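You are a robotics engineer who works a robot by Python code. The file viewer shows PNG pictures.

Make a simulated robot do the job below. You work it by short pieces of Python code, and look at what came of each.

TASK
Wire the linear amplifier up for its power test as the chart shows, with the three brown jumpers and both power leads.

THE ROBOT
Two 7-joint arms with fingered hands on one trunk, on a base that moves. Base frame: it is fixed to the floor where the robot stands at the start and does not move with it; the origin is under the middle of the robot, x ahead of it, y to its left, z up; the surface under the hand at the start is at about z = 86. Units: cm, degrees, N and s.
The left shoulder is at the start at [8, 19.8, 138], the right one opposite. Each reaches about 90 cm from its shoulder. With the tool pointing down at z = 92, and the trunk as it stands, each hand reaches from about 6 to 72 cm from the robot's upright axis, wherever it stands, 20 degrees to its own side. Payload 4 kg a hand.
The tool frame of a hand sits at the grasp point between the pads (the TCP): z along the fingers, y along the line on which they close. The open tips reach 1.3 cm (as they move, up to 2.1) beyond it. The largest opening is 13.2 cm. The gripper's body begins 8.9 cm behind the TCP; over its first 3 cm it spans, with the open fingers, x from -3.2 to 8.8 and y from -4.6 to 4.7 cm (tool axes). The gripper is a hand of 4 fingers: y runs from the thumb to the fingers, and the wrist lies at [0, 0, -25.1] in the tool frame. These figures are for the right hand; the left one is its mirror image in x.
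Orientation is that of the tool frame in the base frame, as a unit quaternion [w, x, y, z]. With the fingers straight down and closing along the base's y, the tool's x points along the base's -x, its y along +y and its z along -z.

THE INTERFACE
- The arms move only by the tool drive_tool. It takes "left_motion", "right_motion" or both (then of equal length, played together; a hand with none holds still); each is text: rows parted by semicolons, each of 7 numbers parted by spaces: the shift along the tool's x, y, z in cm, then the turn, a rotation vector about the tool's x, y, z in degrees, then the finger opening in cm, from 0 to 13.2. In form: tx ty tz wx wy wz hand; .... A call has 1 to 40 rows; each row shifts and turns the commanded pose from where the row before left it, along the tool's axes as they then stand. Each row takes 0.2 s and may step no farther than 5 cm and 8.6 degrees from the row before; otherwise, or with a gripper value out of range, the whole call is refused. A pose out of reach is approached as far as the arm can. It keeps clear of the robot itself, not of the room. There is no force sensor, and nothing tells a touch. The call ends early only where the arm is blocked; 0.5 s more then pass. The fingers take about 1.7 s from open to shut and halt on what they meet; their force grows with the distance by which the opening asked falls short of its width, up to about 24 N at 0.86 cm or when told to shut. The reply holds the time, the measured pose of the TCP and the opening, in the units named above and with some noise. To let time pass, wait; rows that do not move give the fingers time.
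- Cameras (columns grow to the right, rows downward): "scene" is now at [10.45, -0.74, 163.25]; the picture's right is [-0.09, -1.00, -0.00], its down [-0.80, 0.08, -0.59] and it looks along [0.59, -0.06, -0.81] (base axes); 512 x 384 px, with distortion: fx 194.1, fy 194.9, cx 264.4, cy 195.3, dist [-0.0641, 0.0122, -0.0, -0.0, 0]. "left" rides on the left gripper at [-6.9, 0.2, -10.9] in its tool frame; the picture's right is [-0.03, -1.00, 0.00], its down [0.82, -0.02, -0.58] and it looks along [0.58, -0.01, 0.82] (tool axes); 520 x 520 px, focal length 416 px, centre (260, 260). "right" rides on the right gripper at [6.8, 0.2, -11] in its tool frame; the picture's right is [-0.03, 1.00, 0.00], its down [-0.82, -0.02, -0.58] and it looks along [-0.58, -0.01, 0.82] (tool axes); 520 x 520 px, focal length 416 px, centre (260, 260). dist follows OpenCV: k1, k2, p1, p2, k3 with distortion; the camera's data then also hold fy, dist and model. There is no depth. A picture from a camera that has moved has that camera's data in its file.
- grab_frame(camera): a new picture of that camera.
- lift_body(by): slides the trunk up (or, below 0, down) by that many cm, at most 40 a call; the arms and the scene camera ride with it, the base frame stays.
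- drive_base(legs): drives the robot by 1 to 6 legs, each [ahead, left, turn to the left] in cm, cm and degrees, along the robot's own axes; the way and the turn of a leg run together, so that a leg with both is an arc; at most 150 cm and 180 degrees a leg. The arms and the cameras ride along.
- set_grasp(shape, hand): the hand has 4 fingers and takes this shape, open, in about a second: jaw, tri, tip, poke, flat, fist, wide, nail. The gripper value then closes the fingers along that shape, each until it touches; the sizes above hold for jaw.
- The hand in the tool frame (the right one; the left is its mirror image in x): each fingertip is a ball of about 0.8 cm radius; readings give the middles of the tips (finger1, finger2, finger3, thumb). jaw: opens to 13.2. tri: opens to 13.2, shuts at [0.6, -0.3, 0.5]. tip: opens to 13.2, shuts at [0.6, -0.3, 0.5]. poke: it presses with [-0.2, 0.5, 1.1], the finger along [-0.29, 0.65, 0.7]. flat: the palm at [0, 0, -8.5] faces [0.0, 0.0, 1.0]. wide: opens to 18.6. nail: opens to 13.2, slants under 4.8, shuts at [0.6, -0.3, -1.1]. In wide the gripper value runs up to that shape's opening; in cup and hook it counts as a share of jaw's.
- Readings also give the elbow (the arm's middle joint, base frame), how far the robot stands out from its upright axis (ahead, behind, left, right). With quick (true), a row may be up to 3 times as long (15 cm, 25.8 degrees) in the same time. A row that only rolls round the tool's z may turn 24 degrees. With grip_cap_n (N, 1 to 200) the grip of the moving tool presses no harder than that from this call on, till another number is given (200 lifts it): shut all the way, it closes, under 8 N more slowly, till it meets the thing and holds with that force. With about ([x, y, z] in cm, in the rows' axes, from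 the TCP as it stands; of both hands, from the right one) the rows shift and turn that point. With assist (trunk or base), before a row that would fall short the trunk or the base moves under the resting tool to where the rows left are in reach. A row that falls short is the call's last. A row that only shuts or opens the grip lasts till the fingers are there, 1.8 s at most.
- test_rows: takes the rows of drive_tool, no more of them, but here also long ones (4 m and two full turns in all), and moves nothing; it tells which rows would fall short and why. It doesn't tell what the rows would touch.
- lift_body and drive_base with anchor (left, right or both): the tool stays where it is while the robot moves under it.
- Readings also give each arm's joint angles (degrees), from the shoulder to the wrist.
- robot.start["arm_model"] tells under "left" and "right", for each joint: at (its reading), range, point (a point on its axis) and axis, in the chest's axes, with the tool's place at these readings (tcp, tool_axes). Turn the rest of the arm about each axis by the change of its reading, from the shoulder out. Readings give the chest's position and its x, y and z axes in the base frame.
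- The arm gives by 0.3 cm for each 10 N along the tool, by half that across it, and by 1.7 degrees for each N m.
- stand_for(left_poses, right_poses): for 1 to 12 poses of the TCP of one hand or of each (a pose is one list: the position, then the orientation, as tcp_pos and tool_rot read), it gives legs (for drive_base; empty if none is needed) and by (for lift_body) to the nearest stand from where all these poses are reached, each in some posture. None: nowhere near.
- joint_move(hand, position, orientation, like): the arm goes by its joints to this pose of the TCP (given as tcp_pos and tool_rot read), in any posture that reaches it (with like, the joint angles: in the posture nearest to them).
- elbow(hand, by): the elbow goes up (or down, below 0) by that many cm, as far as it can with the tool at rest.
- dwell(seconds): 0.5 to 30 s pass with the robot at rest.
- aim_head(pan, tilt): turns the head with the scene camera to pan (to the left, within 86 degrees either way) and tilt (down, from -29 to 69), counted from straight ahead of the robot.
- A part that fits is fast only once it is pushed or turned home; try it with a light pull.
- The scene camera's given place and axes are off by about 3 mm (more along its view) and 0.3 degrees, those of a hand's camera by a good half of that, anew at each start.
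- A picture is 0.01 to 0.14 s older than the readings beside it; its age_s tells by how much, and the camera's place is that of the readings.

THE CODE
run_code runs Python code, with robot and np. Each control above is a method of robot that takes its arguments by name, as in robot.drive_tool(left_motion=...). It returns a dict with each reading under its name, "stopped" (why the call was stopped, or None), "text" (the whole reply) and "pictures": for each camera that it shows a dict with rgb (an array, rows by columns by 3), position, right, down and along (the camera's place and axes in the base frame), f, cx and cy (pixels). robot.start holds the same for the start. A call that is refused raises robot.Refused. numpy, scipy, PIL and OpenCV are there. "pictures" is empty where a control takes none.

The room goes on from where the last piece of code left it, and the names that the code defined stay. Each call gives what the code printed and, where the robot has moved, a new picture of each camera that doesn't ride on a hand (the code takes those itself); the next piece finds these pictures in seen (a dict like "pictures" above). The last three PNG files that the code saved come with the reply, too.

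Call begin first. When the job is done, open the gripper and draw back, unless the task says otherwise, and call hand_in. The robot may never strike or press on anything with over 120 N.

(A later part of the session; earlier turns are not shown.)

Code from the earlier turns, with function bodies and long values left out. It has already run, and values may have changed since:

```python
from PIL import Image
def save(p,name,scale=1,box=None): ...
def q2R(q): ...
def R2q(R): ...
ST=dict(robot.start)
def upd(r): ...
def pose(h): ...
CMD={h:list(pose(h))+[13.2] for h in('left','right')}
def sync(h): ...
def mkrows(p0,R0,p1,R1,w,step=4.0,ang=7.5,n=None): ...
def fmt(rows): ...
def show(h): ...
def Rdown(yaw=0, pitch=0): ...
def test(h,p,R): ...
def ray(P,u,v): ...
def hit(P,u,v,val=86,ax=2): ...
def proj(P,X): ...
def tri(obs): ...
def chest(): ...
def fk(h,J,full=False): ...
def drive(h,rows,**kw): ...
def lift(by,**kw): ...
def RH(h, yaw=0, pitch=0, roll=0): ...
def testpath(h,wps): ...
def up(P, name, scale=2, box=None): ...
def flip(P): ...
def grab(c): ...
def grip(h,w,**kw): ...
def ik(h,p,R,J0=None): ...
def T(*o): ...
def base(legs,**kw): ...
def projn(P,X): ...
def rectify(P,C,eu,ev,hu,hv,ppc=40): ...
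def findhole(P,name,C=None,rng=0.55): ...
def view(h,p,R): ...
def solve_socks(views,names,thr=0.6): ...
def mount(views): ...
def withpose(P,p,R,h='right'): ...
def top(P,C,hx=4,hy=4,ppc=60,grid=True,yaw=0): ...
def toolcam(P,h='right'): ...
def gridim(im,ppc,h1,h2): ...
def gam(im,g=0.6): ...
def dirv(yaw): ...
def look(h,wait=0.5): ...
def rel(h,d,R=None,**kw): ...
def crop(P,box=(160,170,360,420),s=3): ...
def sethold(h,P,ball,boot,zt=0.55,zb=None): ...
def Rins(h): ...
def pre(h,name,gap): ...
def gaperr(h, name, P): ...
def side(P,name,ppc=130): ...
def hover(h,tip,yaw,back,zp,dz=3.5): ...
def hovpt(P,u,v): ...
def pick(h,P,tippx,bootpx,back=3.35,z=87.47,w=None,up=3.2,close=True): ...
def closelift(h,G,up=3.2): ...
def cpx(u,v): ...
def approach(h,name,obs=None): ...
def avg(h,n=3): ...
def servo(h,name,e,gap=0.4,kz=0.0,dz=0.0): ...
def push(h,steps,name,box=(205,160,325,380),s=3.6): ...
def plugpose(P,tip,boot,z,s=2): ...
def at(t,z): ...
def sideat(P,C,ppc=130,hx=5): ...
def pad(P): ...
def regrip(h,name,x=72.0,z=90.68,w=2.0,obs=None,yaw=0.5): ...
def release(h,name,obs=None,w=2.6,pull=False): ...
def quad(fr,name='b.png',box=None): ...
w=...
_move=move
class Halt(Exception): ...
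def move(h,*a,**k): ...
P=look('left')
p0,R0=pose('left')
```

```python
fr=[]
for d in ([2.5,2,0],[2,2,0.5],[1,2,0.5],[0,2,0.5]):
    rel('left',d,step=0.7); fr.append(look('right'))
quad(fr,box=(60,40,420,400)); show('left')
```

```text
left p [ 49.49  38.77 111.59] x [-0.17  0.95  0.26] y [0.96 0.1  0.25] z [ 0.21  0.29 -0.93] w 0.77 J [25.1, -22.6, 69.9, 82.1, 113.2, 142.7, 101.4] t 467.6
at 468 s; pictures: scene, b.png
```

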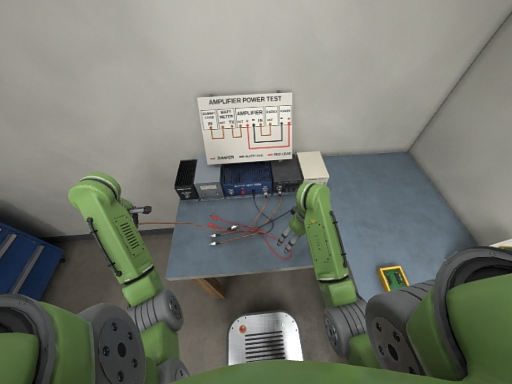

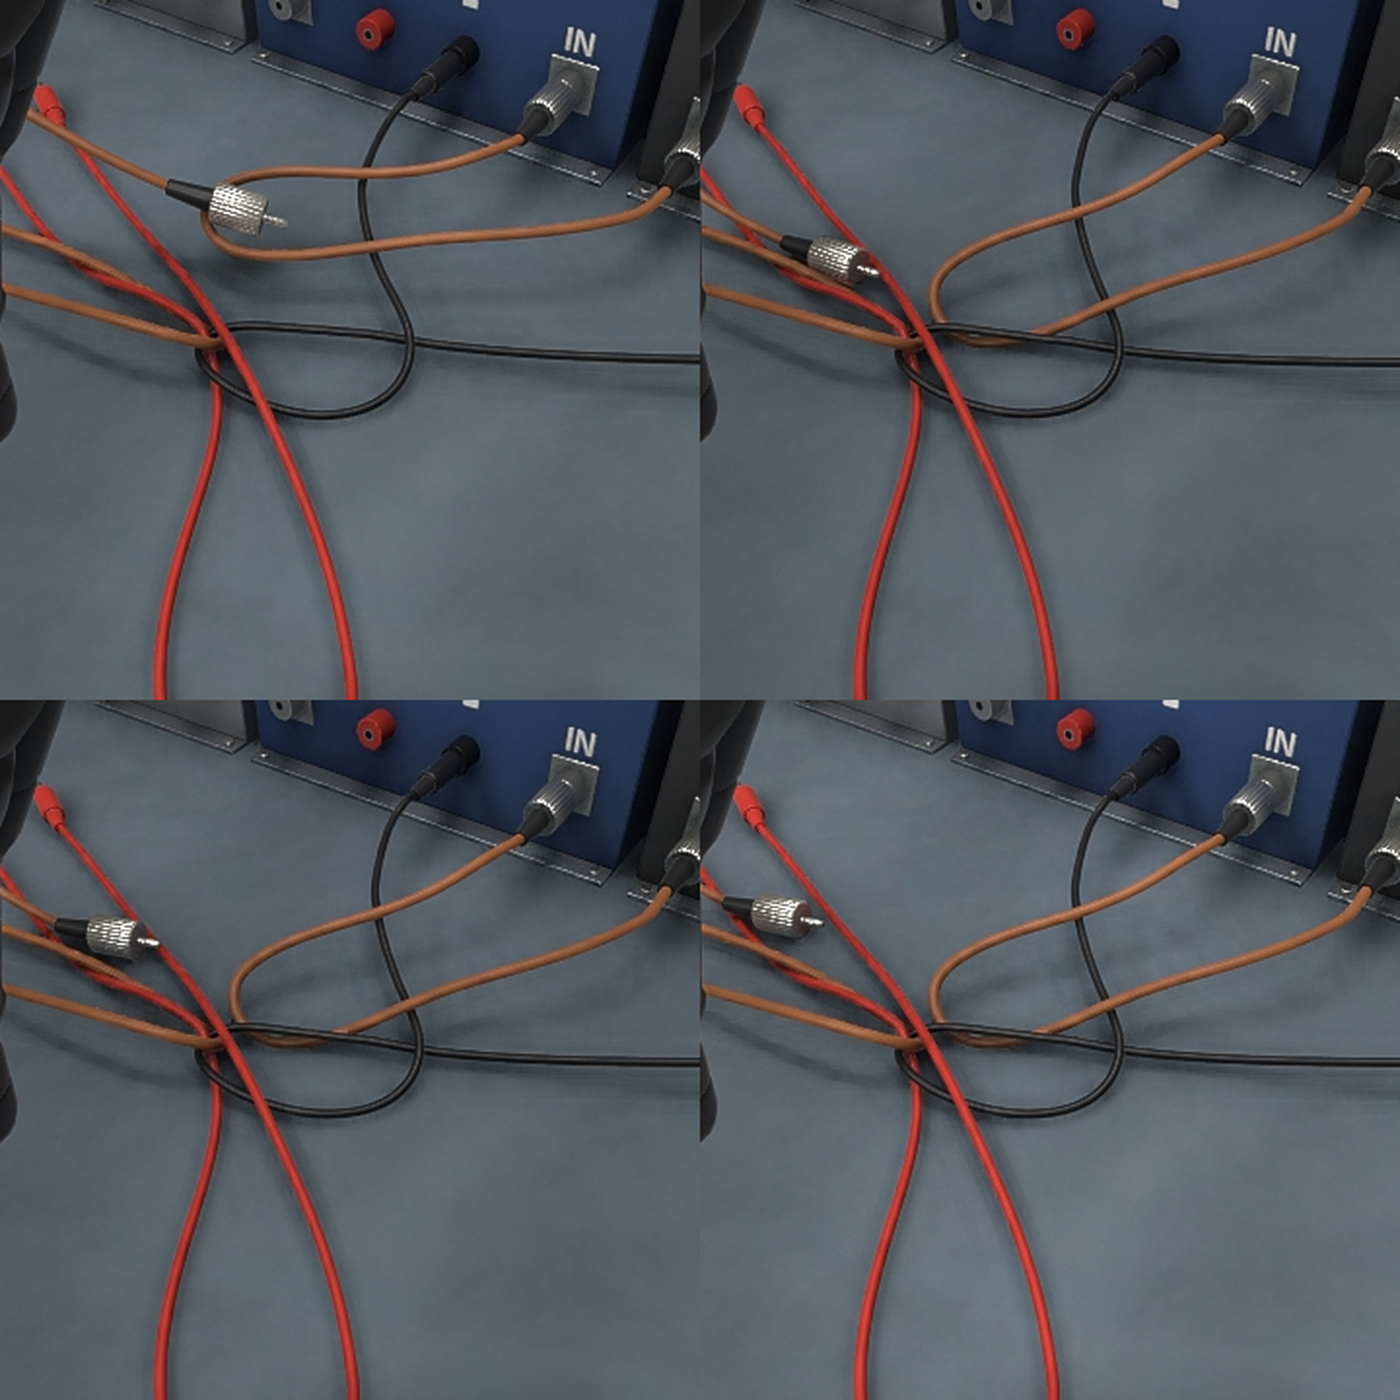

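```python
def base(legs,**kw):
    r=upd(robot.drive_base(legs=legs,**kw)); upd(robot.dwell(seconds=1)); sync('left'); sync('right'); print('base',ST['robot x, y, heading'],ST['chest position']); return r
move('right',[54,-26,103],RH('right',30,10))
base([[-12,0,0]],anchor='left'); show('left'); show('right')
w=[([52,30,118],RH('left',75,35,-15)),([55,20,127],RH('left',45,55,-8)),([56,12,133],RH('left',25,70,0)),([56,12,135],RH('left',20,75,0)),([50,24,135],RH('left',20,75,0))]
testpath('left',w)
for p,R in w: print(p,ik('left',np.array(p,float),R))
```

```text
base [-7.36, -3.13, 0.2] [-7.05, -2.82, 143.09]
left p [ 48.96  38.68 111.53] x [-0.17  0.95  0.26] y [0.96 0.1  0.25] z [ 0.21  0.29 -0.93] w 0.77 J [18.6, 5.3, 54.8, 63.7, 117.6, 134.3, 114.1] t 472.9
right p [ 41.58 -26.08 102.85] x [-0.86 -0.48 -0.17] y [-0.49  0.87 -0.  ] z [ 0.15  0.08 -0.99] w 13.11 J [8.5, -23.8, 70.0, 67.4, 136.9, 133.5, 4.7] t 472.9
every row is in reach
[52, 30, 118] (array([  2.,  -2.,  62.,  70., 107., 127., 101.]), 0.0)
[55, 20, 127] (array([-13.,  -5.,  65.,  77., 104., 114.,  89.]), 0.0)
[56, 12, 133] (array([-24.,  -5.,  63.,  82., 104.,  99.,  89.]), 0.0)
[56, 12, 135] (array([-22.,  -7.,  61.,  89., 111.,  92.,  88.]), 0.0)
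[50, 24, 135] (array([ -3., -18.,  59., 110., 130.,  93.,  73.]), 0.0)
at 473 s; pictures: scene
```

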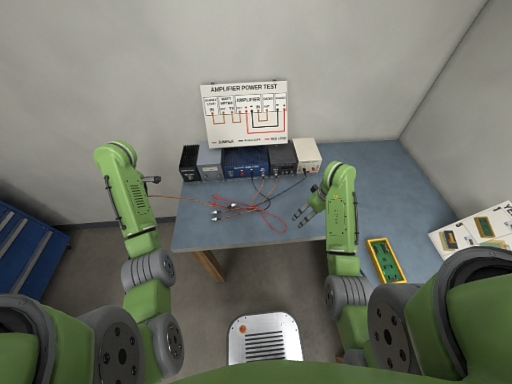

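```python
move('right',[42,-12,102],RH('right',62,18))
fr=[]
for p,R in w[:4]: move('left',p,R,step=1.2,ang=3); fr.append(look('right',1.0))
quad(fr); show('left')
```

```text
left p [ 55.89  12.03 135.13] x [0.24 0.08 0.97] y [ 0.34 -0.94 -0.  ] z [ 0.91  0.33 -0.25] w 0.78 J [-22.0, -8.9, 62.7, 88.3, 111.6, 90.5, 88.2] t 488.4
at 488 s; pictures: scene, b.png
```

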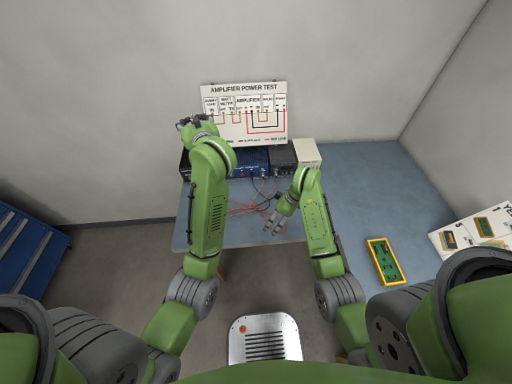

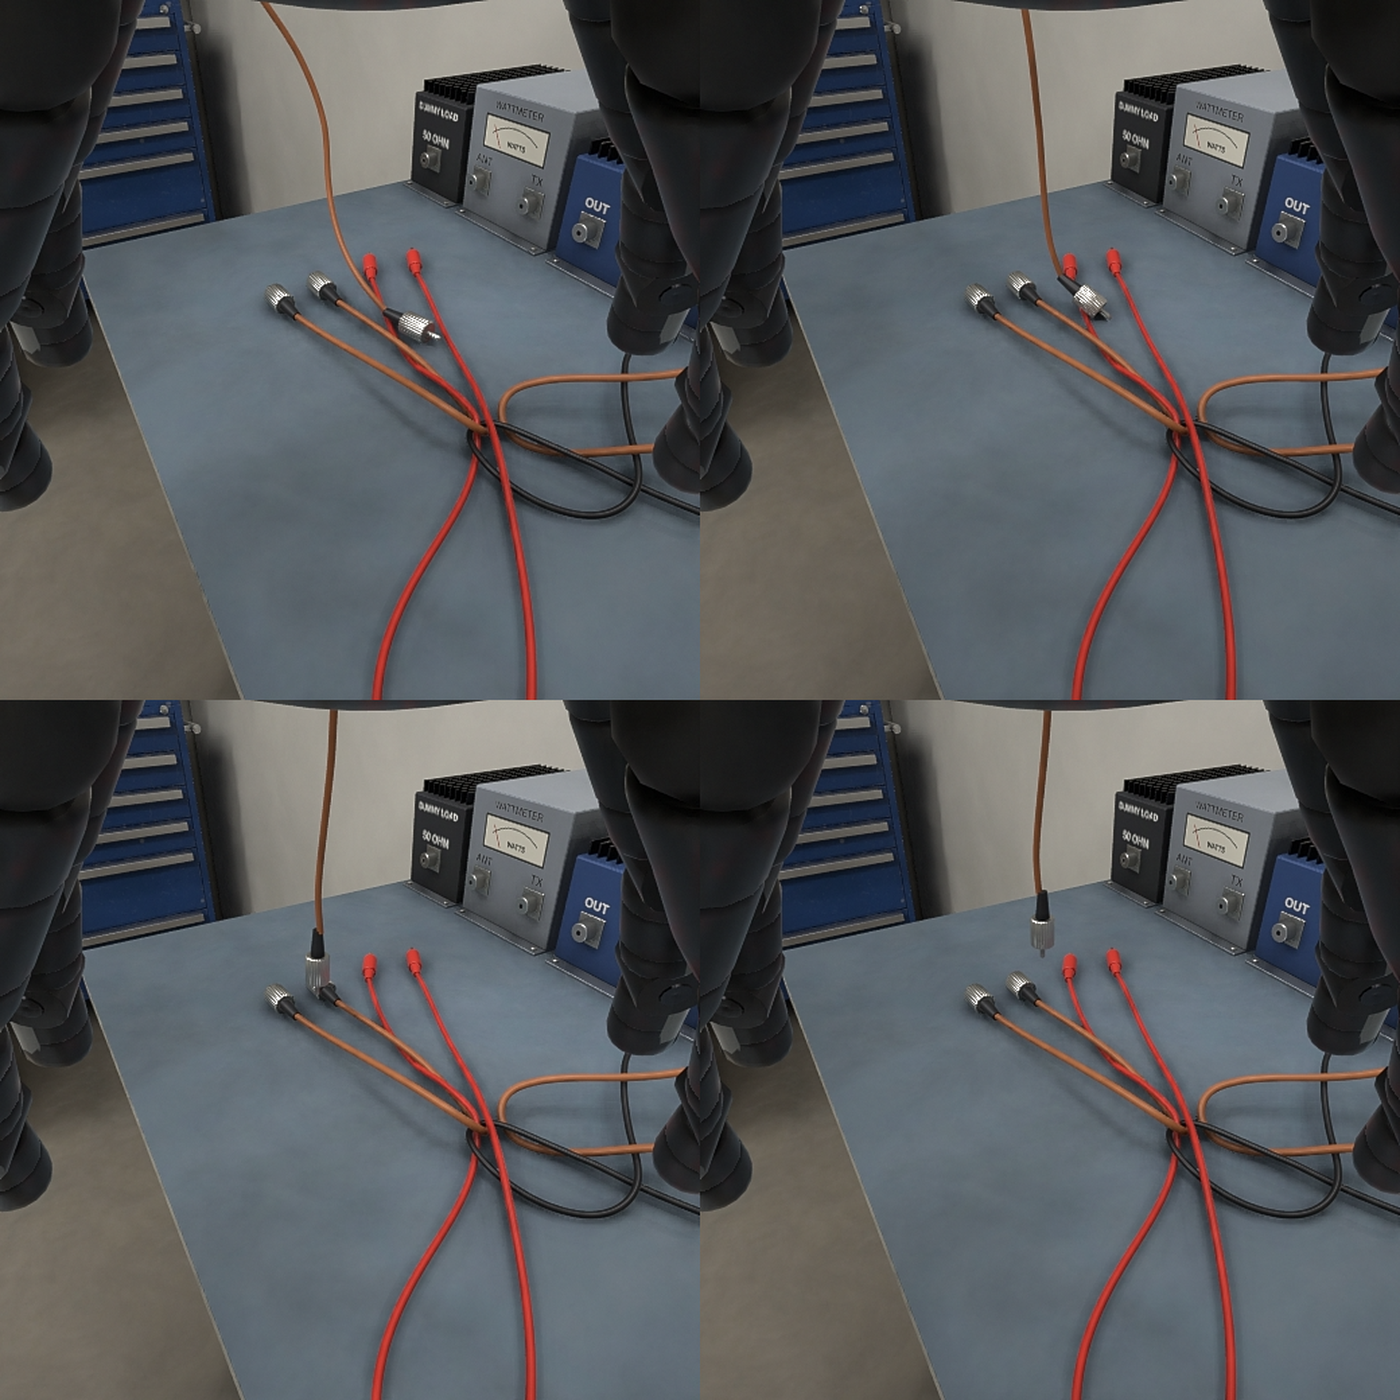

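```python
move('right',[44,-28,102],RH('right',62,18))
w=[([50,12.5,135],RH('left',40,72)),([45,13,134.5],RH('left',55,70)),([45,14.5,131],RH('left',58,66)),([45.5,18,127.5],RH('left',60,60)),([46.5,23,123],RH('left',60,52)),([48,28,117],RH('left',55,42)),([51,32,110],RH('left',48,30)),([55,34,104],RH('left',38,18))]
testpath('left',w); J=None
for p,R in w:
    J,e=ik('left',np.array(p,float),R,J); print(p,J,e)
```

```text
every row is in reach
[50, 12.5, 135] [-32.  -7.  67.  80.  77. 114.  90.] 0.0
[45, 13, 134.5] [-37.  -6.  71.  72.  53. 134.  85.] 0.0
[45, 14.5, 131] [-34.  -7.  70.  72.  53. 138.  86.] 0.0
[45.5, 18, 127.5] [-27.  -9.  69.  74.  60. 139.  86.] 0.0
[46.5, 23, 123] [-17. -10.  65.  78.  75. 136.  86.] 0.0
[48, 28, 117] [ -4.  -9.  58.  82.  98. 129.  85.] 0.0
[51, 32, 110] [  8.  -1.  49.  75. 119. 122.  81.] 0.0
[55, 34, 104] [ 15.  15.  38.  58. 134. 117.  73.] 0.0
at 493 s; pictures: scene
```

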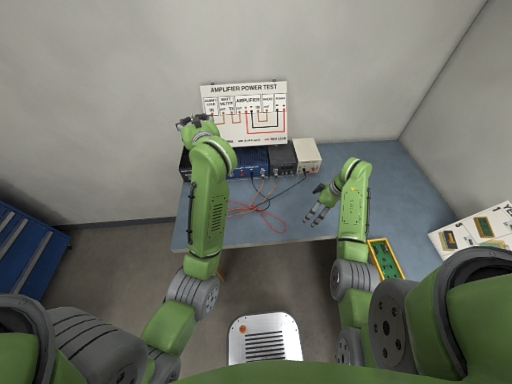

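```python
move('right',[43,-20,102],RH('right',75,15))
move('left',*w[0],step=0.8,ang=3); move('left',*w[1],step=0.6,ang=2)
fr=[look('right',3.0)]
for p,R in w[2:5]: move('left',p,R,step=0.7,ang=3); fr.append(look('right',1.0))
quad(fr,box=(80,40,440,400))
```

```text
at 514 s; pictures: scene, b.png
```

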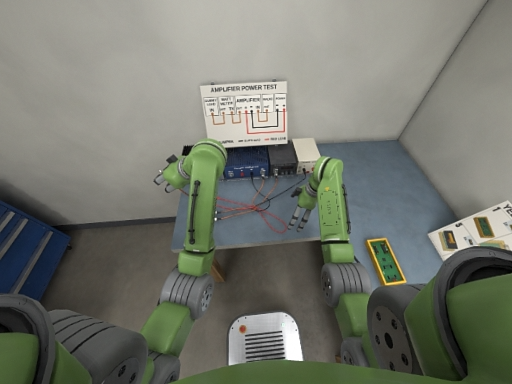

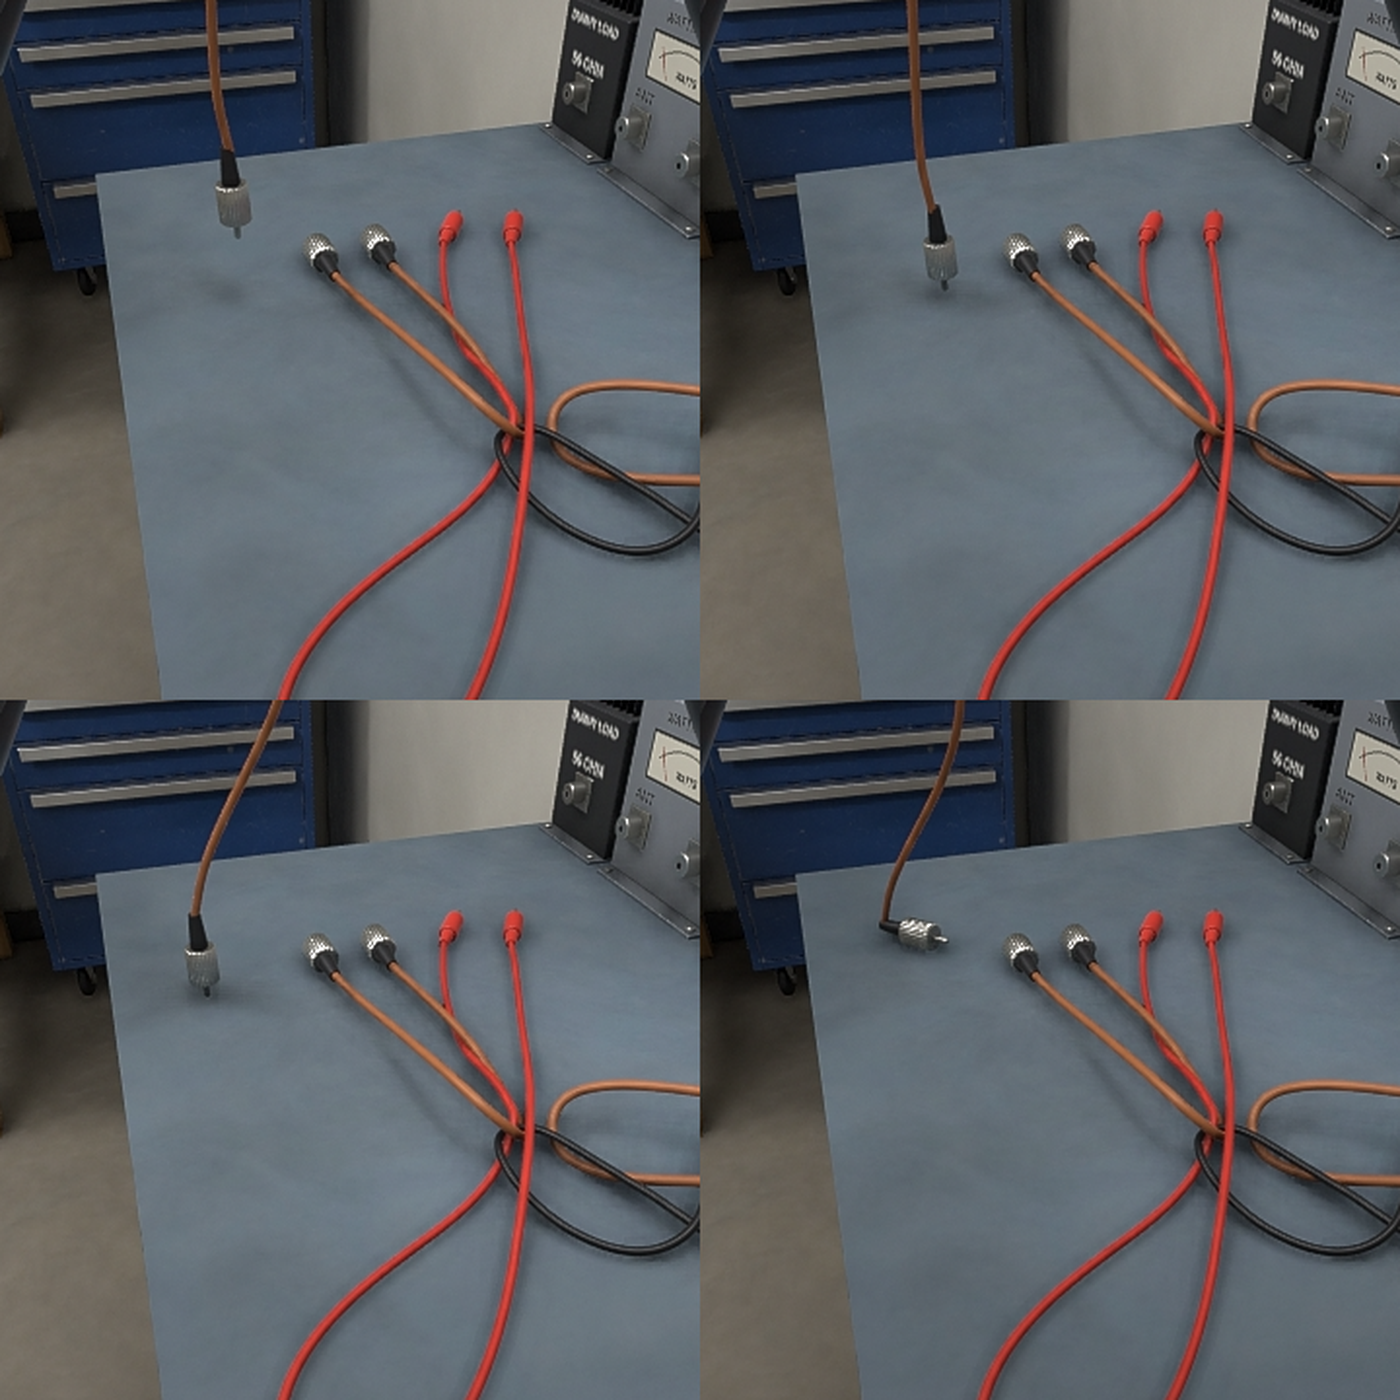

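```python
w=[([49,32,117],RH('left',55,42)),([53,38,109],RH('left',48,30)),([56,39,104],RH('left',38,20))]
if testpath('left',w):
    fr=[]
    for p,R in w: move('left',p,R,step=1.0,ang=3); fr.append(look('right'))
    move('right',[41,-18,102],RH('right',75,15))
    base([[12,0,0]],anchor='left'); fr.append(look('right')); quad(fr); show('left'); show('right')
```

```text
every row is in reach
base [4.75, -3.07, -0.2] [4.49, -2.95, 143.32]
left p [ 55.76  39.02 104.12] x [0.74 0.58 0.34] y [ 0.61 -0.79  0.01] z [ 0.27  0.2  -0.94] w 0.74 J [24.9, -7.1, 48.6, 77.1, 133.5, 122.5, 59.1] t 529.1
right p [ 52.53 -18.25 102.15] x [-0.25 -0.93 -0.26] y [-0.97  0.26  0.  ] z [ 0.06  0.25 -0.97] w 13.11 J [2.7, -21.9, 69.9, 62.6, 144.1, 136.1, -33.9] t 529.1
at 529 s; pictures: scene, b.png
```

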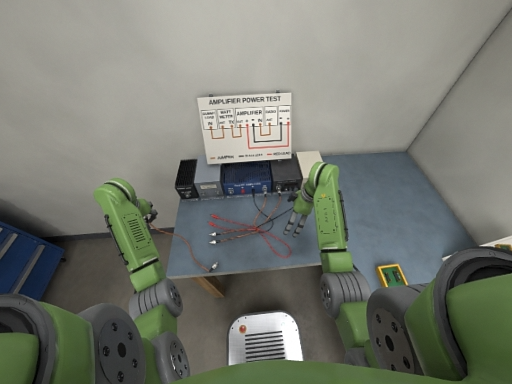

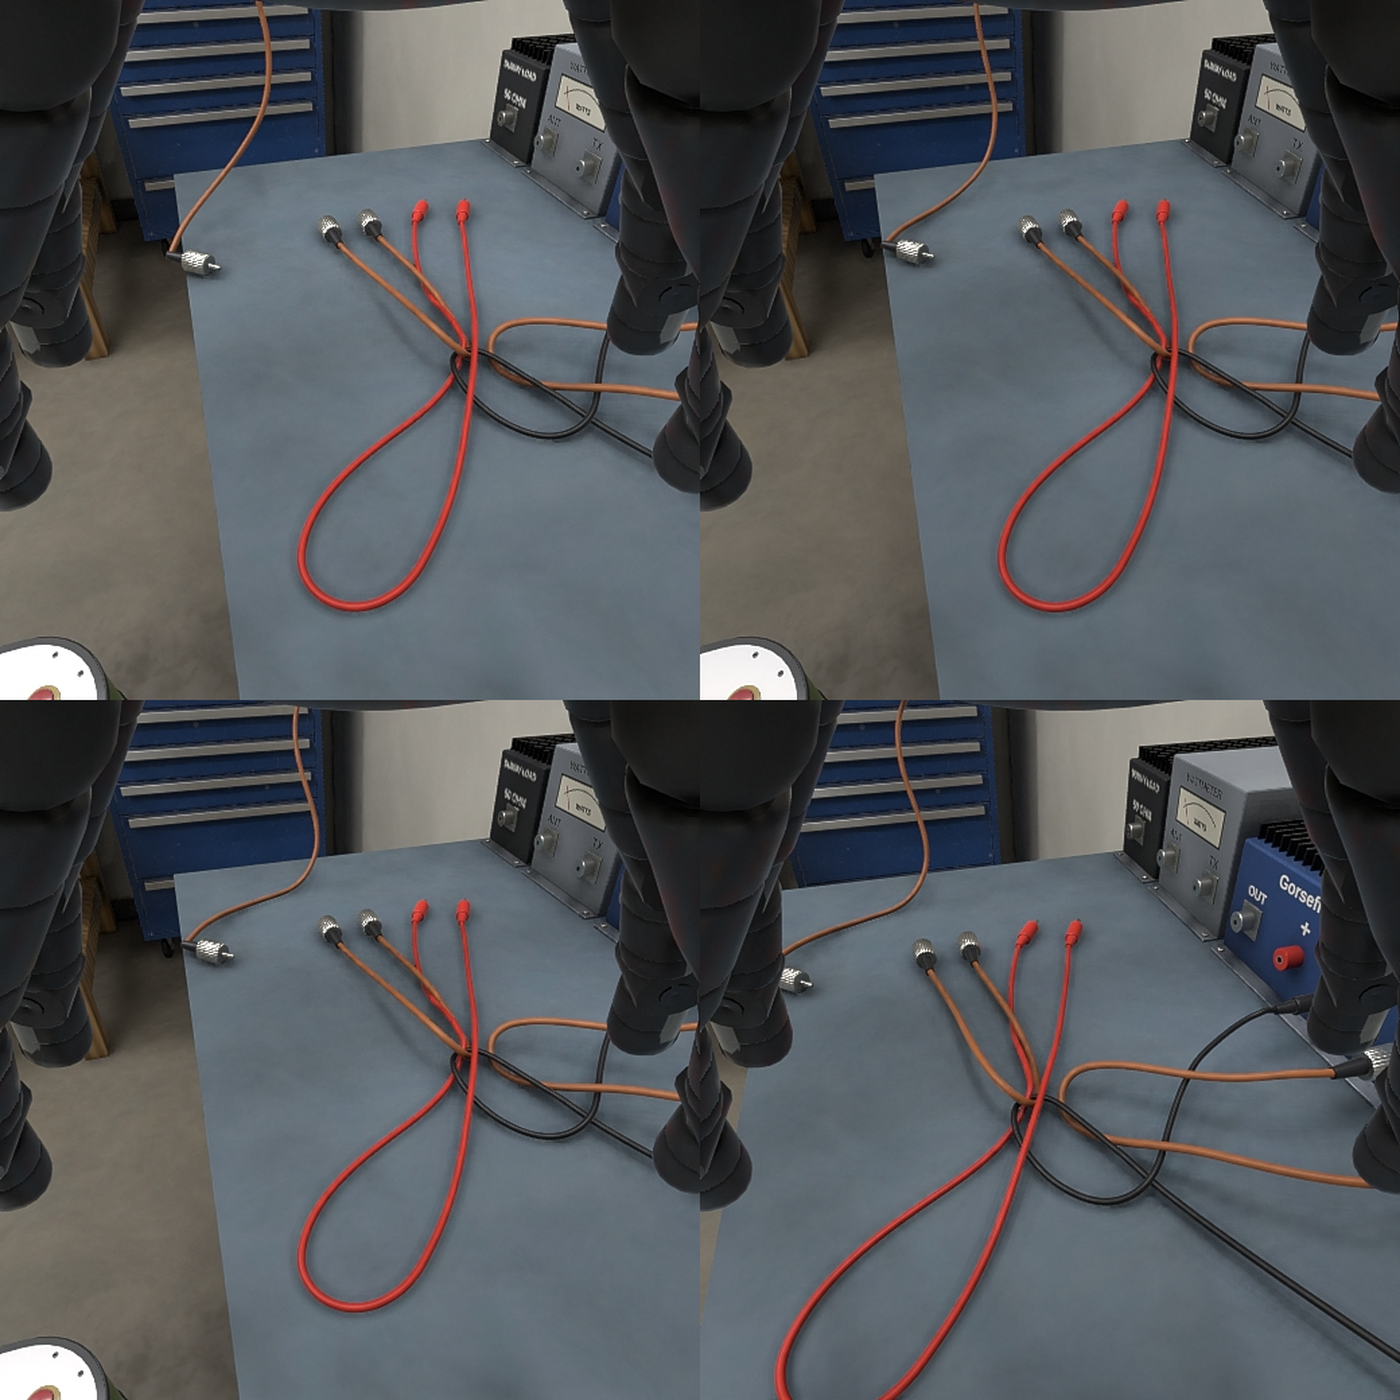

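```python
move('right',[45,-16,102],RH('right',70,15))
move('left',[60,39,103],RH('left',38,18),step=1)
base([[12,0,0]],anchor='left'); show('left'); show('right')
move('right',[54,-12,102],RH('right',95,15))
fr=[look('right')]
w=[([66,40,101],RH('left',38,14)),([71,42,99],RH('left',38,10)),([74,44,98],RH('left',38,10))]
if testpath('left',w):
    for p,R in w: move('left',p,R,step=1.0,ang=3); fr.append(look('right'))
    quad(fr)
```

```text
base [16.09, -2.93, -0.1] [16.42, -2.91, 143.22]
left p [ 60.06  39.15 103.24] x [0.75 0.58 0.31] y [ 0.61 -0.79 -0.  ] z [ 0.24  0.19 -0.95] w 0.74 J [30.5, -20.6, 52.3, 87.9, 132.7, 126.9, 51.5] t 536.6
right p [ 57.06 -15.79 102.3 ] x [-0.33 -0.91 -0.26] y [-0.94  0.34 -0.  ] z [ 0.09  0.24 -0.97] w 13.11 J [-1.4, -40.3, 71.8, 81.4, 143.3, 136.0, -24.8] t 536.6
every row is in reach
at 546 s; pictures: scene, b.png
```

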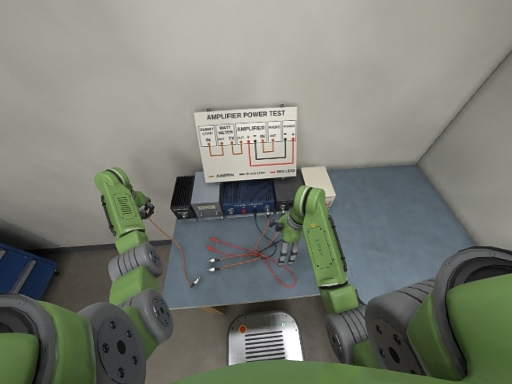

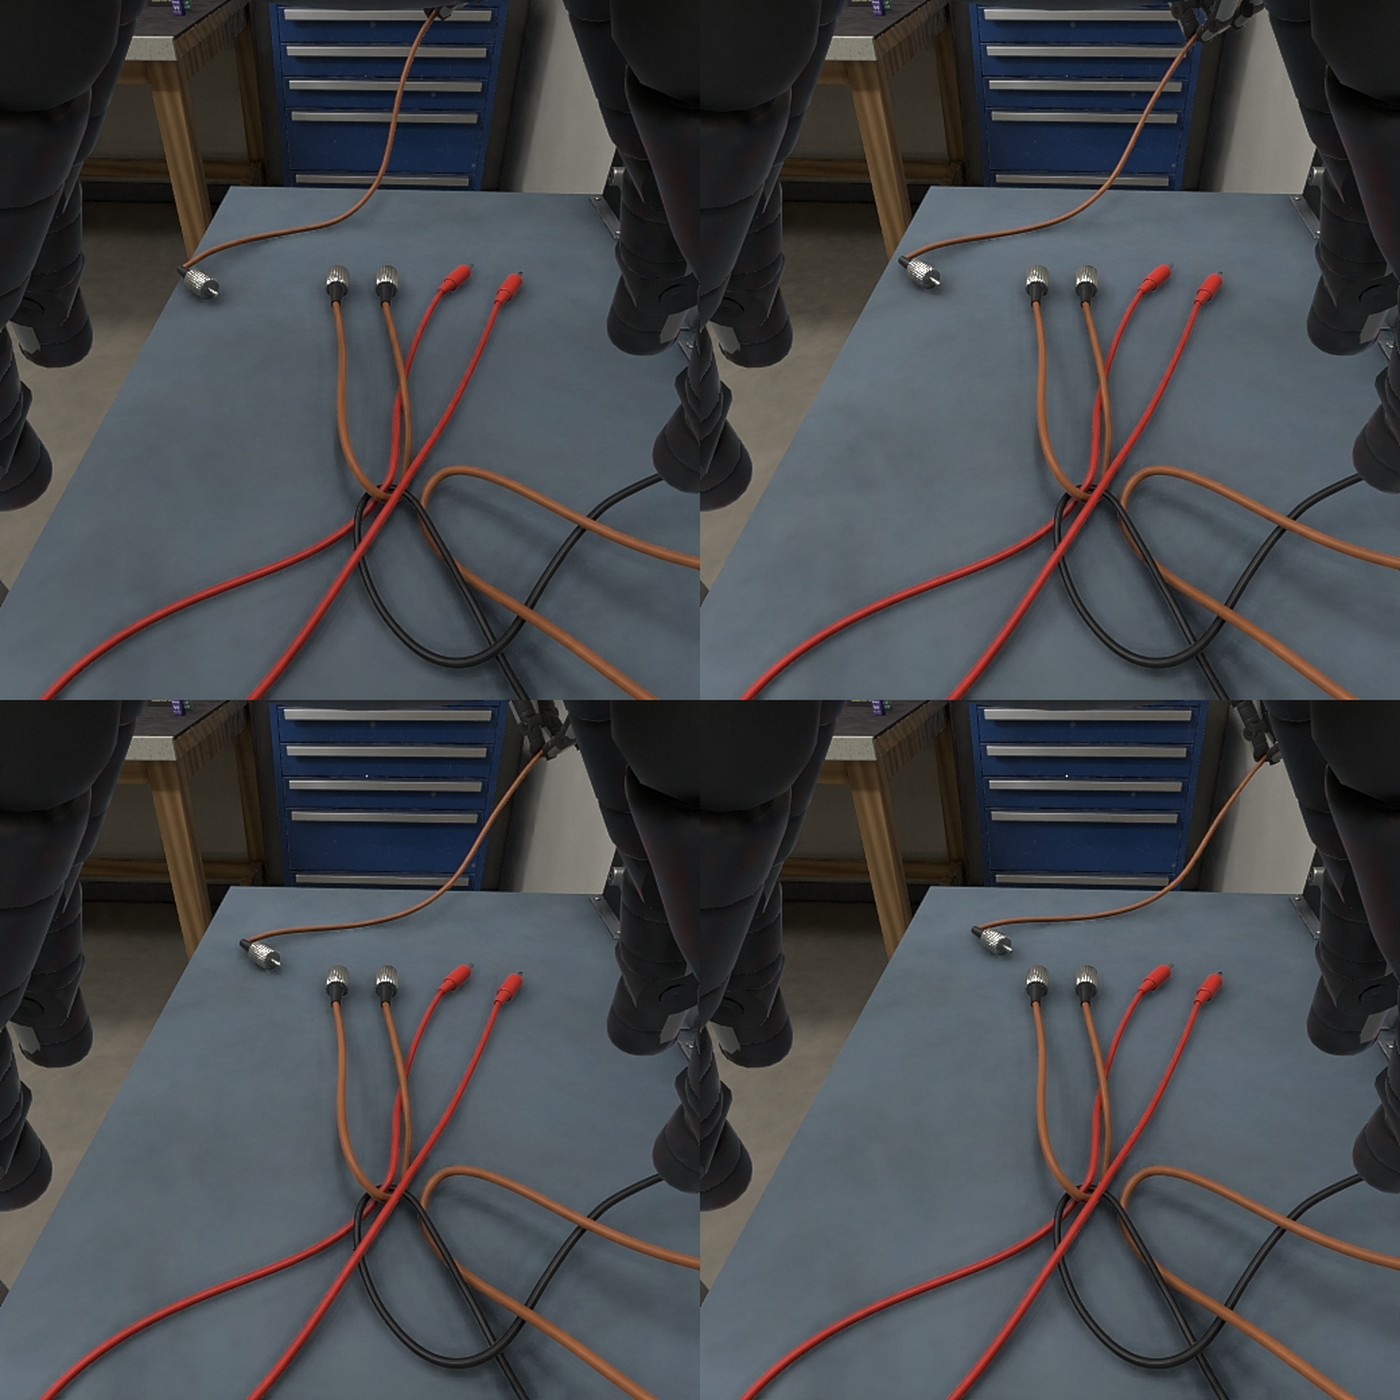

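```python
move('left',[70,38,99],RH('left',25,8),step=1.2); move('left',[68.5,31,95],RH('left',5,3),step=1.2); move('left',[68.5,29.6,91],RH('left',0,0),step=1)
G2=look('left'); pad(G2); r=findhole(G2,'DUM'); print(r[3],r[1],G2['tcp'][0]-CMD['left'][0])
w=[([62,2,102],RH('right',80,18)),([66,15,99],RH('right',78,18)),([67.5,16.5,96],RH('right',80,20))]
if testpath('right',w):
    move('right',*w[0],w=6.5); move('right',*w[1]); move('right',*w[2]); Rp=look('right'); save(Rp,'a.png',2); show('right')
```

```text
[75.1  29.54 90.13] 0.91668301820755 [ 0.1  -0.06  0.08]
every row is in reach
right p [67.63 16.56 95.75] x [-0.17 -0.93 -0.34] y [-0.98  0.18  0.  ] z [ 0.06  0.34 -0.94] w 6.43 J [-36.2, 19.5, 31.4, 45.7, 163.8, 98.5, 16.2] t 556.3
at 556 s; pictures: scene, b.png, a.png
```

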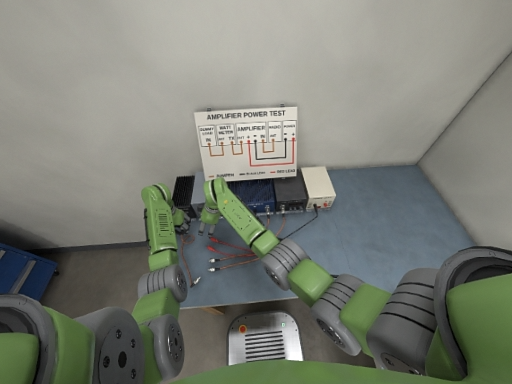

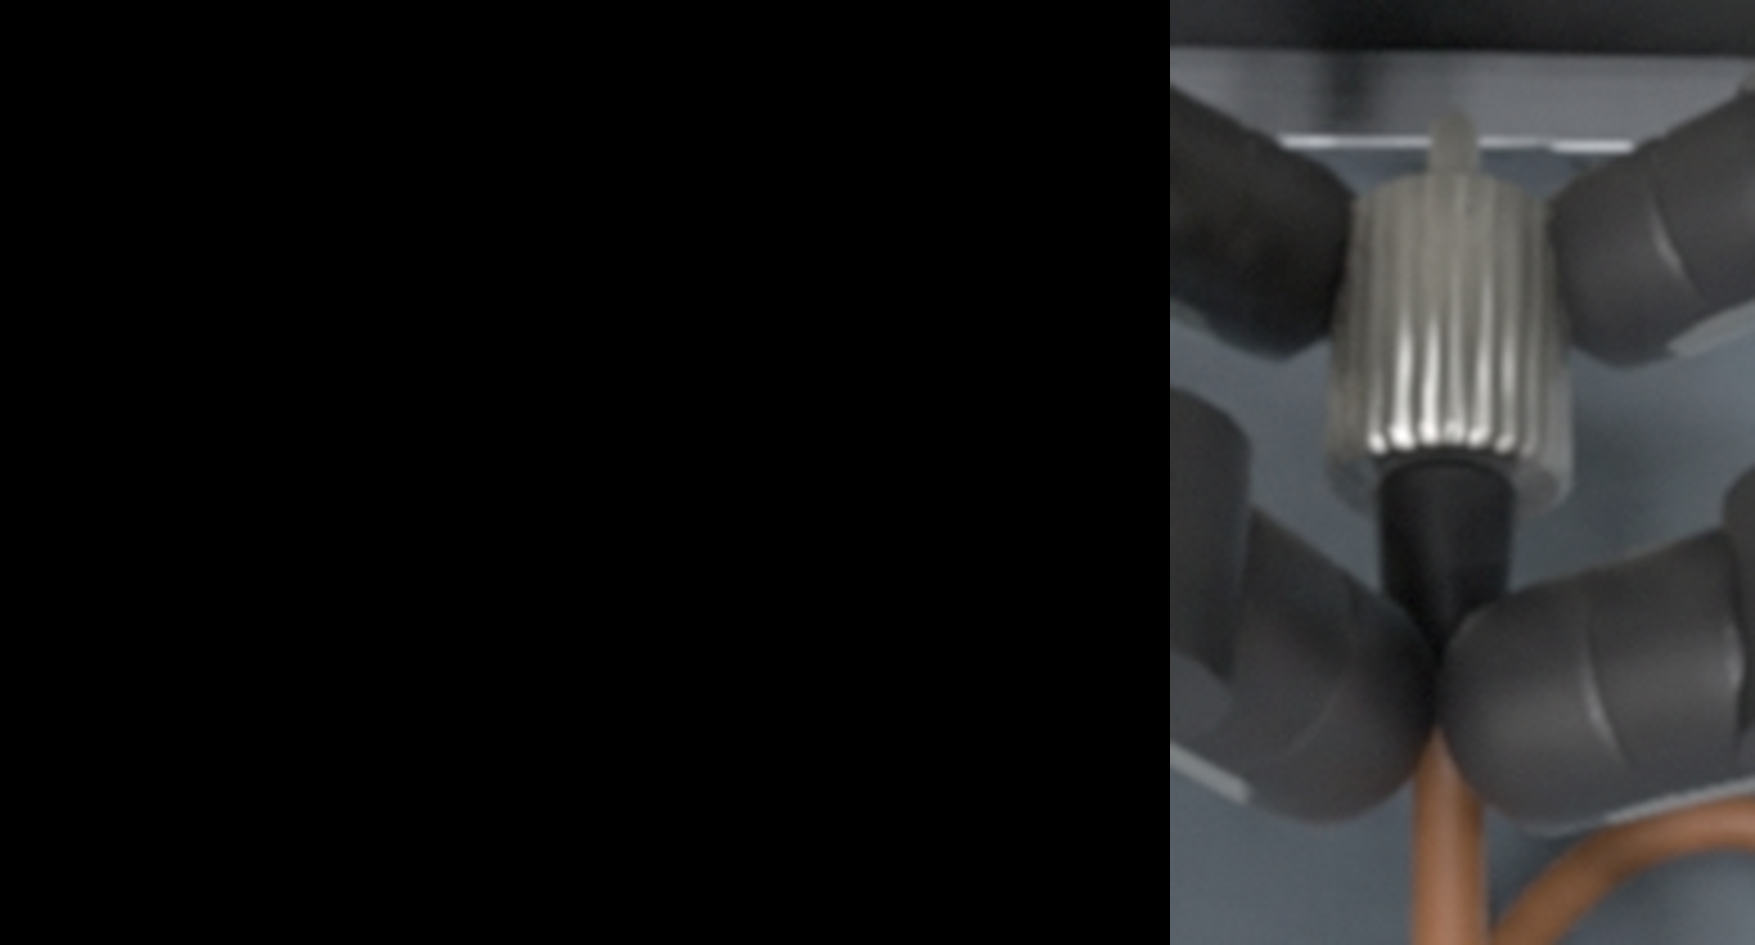

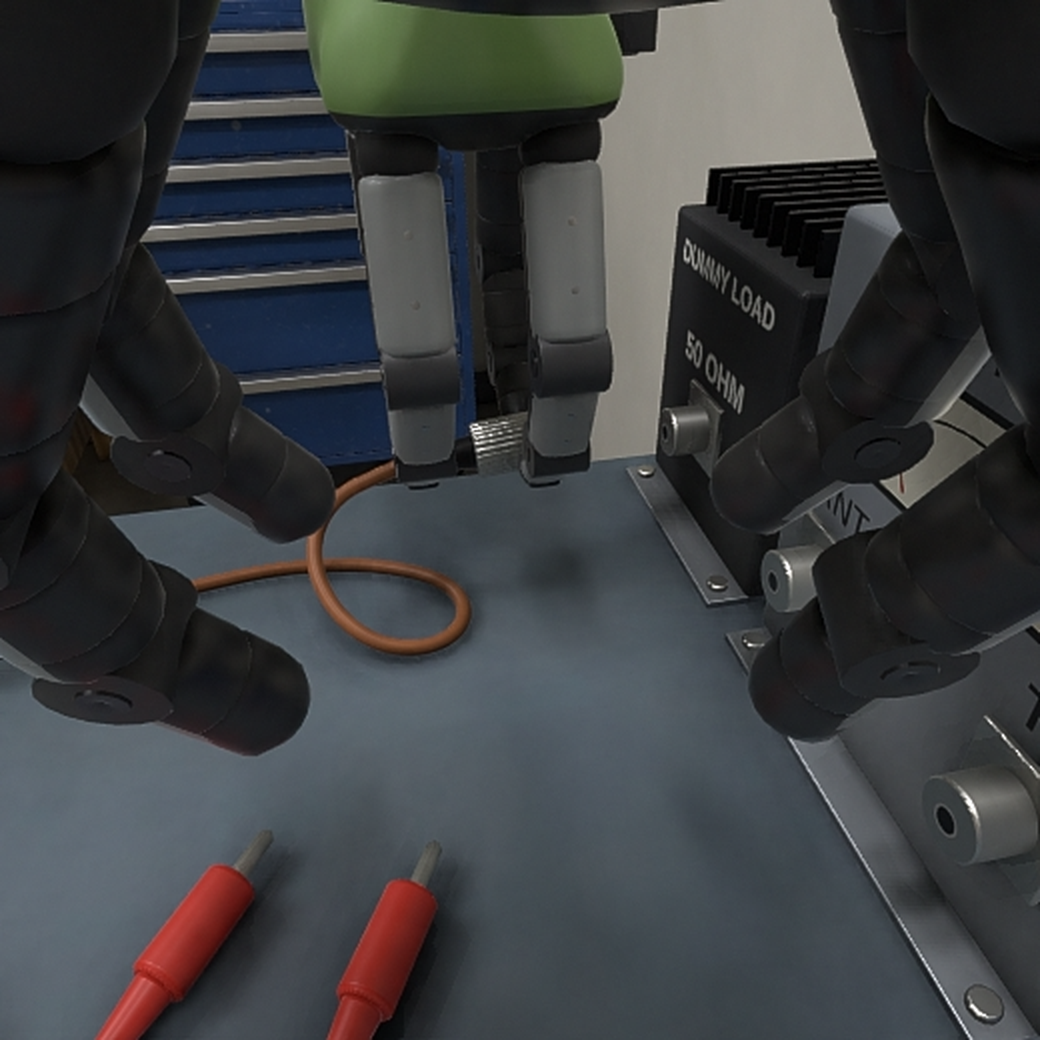

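```python
Image.fromarray(sideat(Rp,CMD['left'][0]-[0,0,0.5])).save('a.png'); print(ST['left_fingertips'],ST['left_width']); show('left')
```

```text
[[-1.82, 0.69, 0.36], [1.73, 1.31, 0.53], [1.82, -1.44, 0.39], [-1.78, -0.85, 0.37]] 0.73
left p [68.65 29.53 91.11] x [1. 0. 0.] y [ 0. -1.  0.] z [ 0.  0. -1.] w 0.73 J [15.8, 4.9, 35.8, 56.4, 139.5, 119.3, 33.7] t 556.3
at 556 s; pictures: a.png
```

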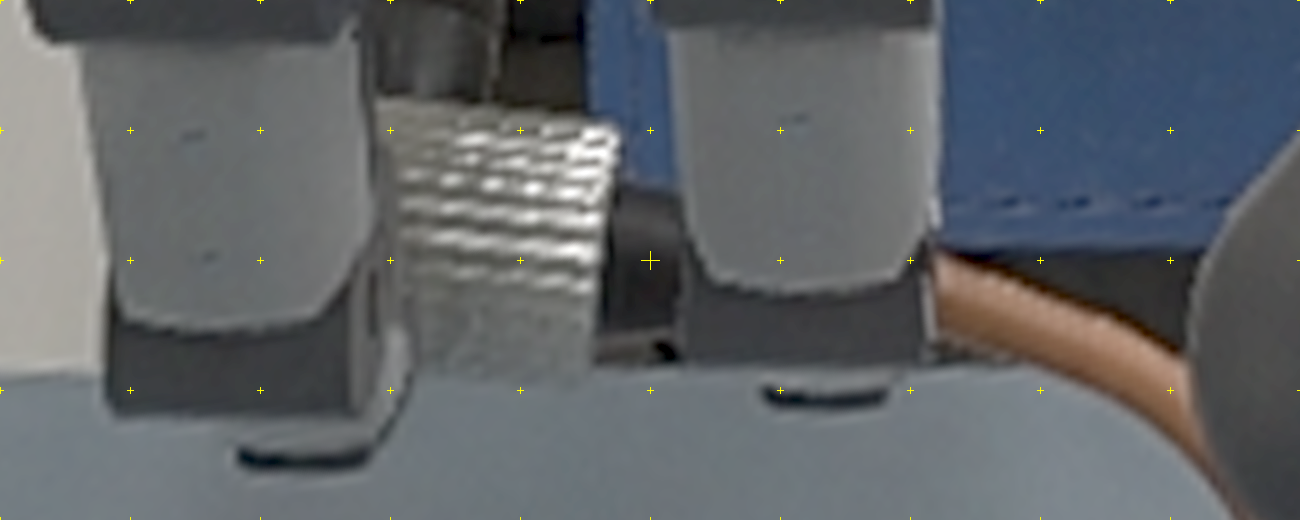

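```python
CMD['left'][0]=CMD['left'][0]+np.array([0.1,-0.05,0.08])
move('left',[70.2,29.6,89.5],step=0.6); move('left',[70.2,29.6,87.5],step=0.4)
R1_=look('right'); grip('left',2.2); G=look('left',1.0); R2_=look('right'); print(G['tcp'][0]); pad(G)
Image.fromarray(np.hstack([crop(q,(130,170,390,400),3.2) for q in (R1_,R2_)])).save('a.png')
```

```text
[70.26 29.76 87.54]
at 562 s; pictures: scene, b.png, a.png
```

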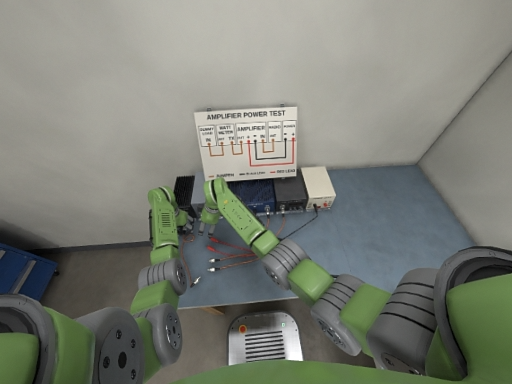

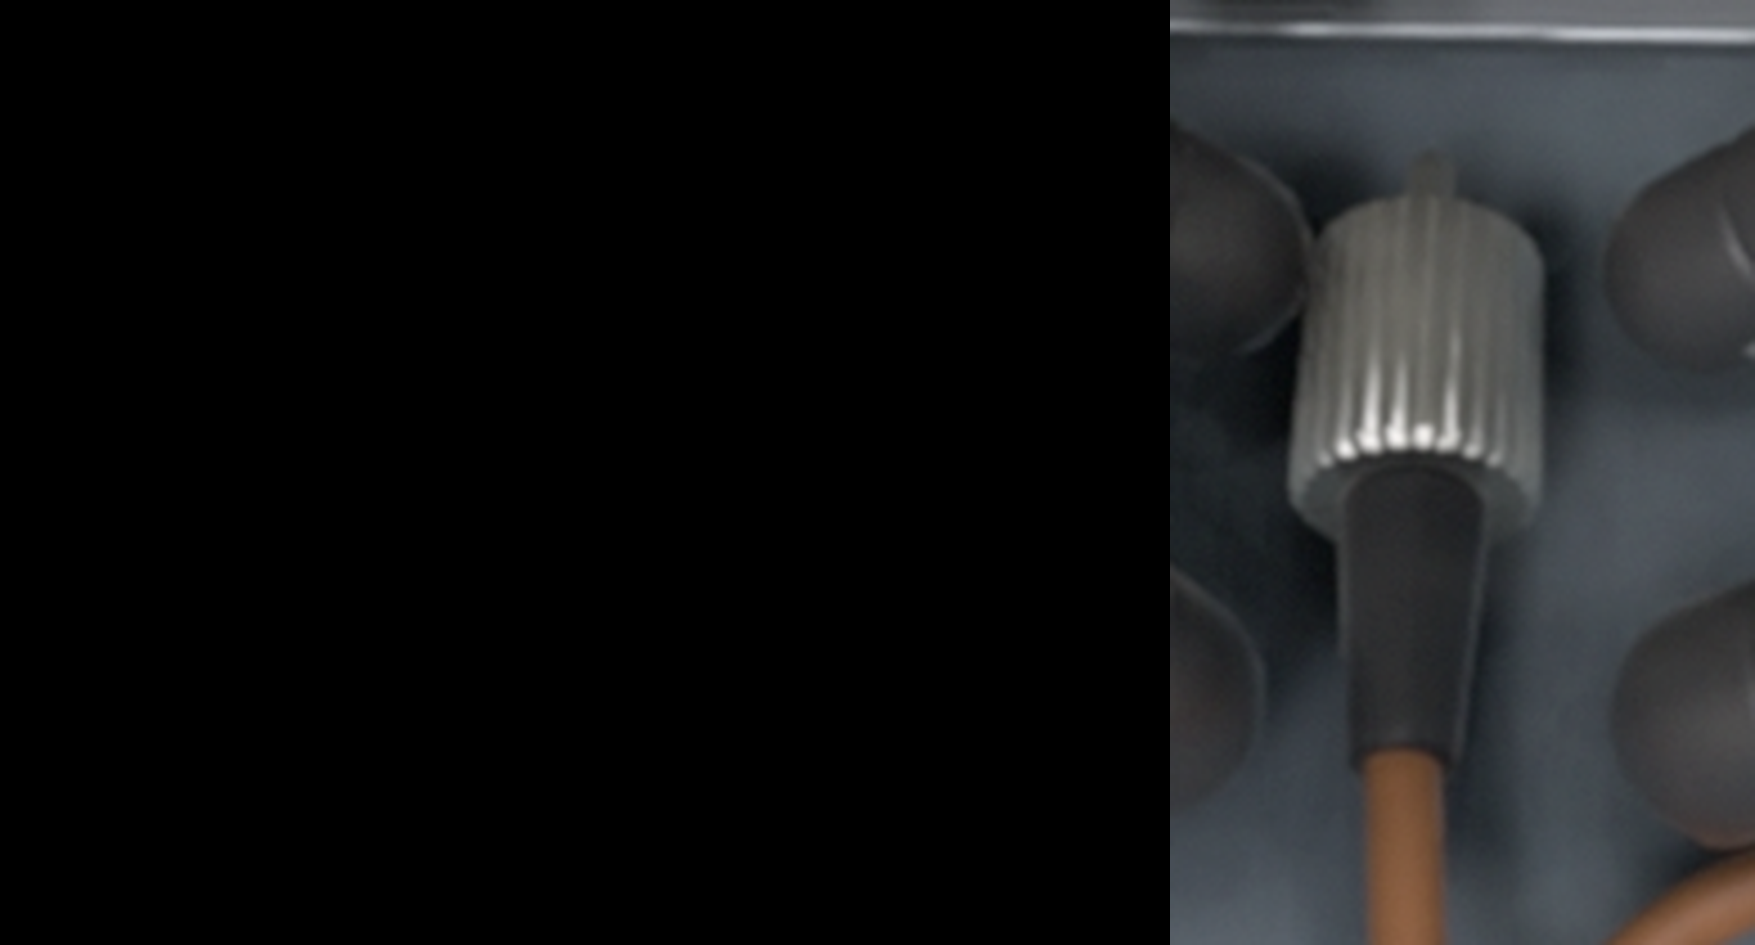

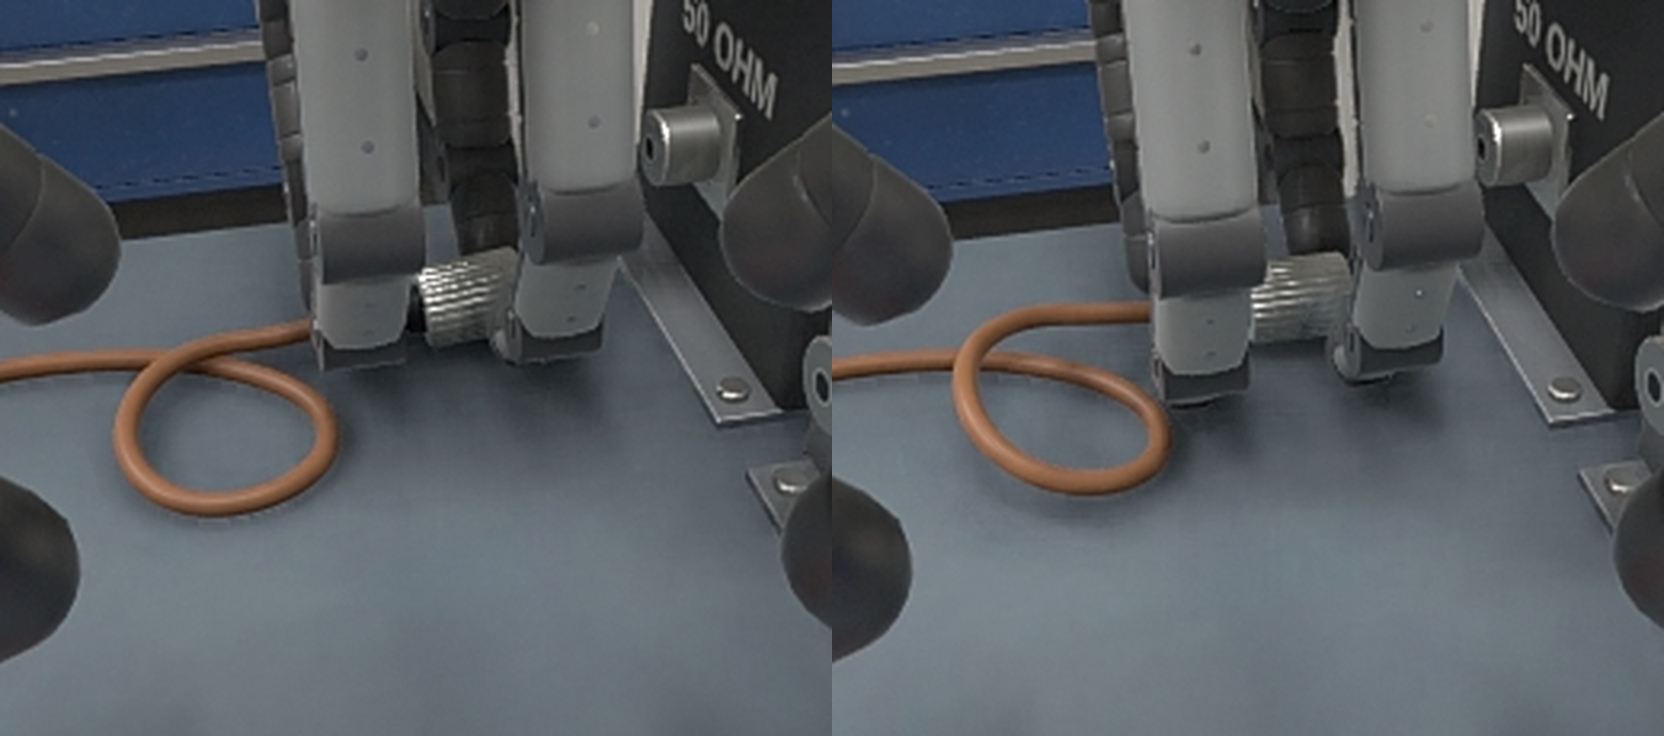

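```python
rel('left',[-0.22,0.12,-0.08],step=0.3); G=look('left'); G2=closelift('left',G,up=3.2)
Image.fromarray(sideat(look('right'),CMD['left'][0]-[0,0,0.5])).save('b.png')
```

```text
0.65 [[-1.83, 0.89, 0.51], [1.8, 1.25, 0.43], [1.79, -1.41, 0.54], [-1.84, -0.95, 0.43]]
at 568 s; pictures: scene, a.png, b.png
```

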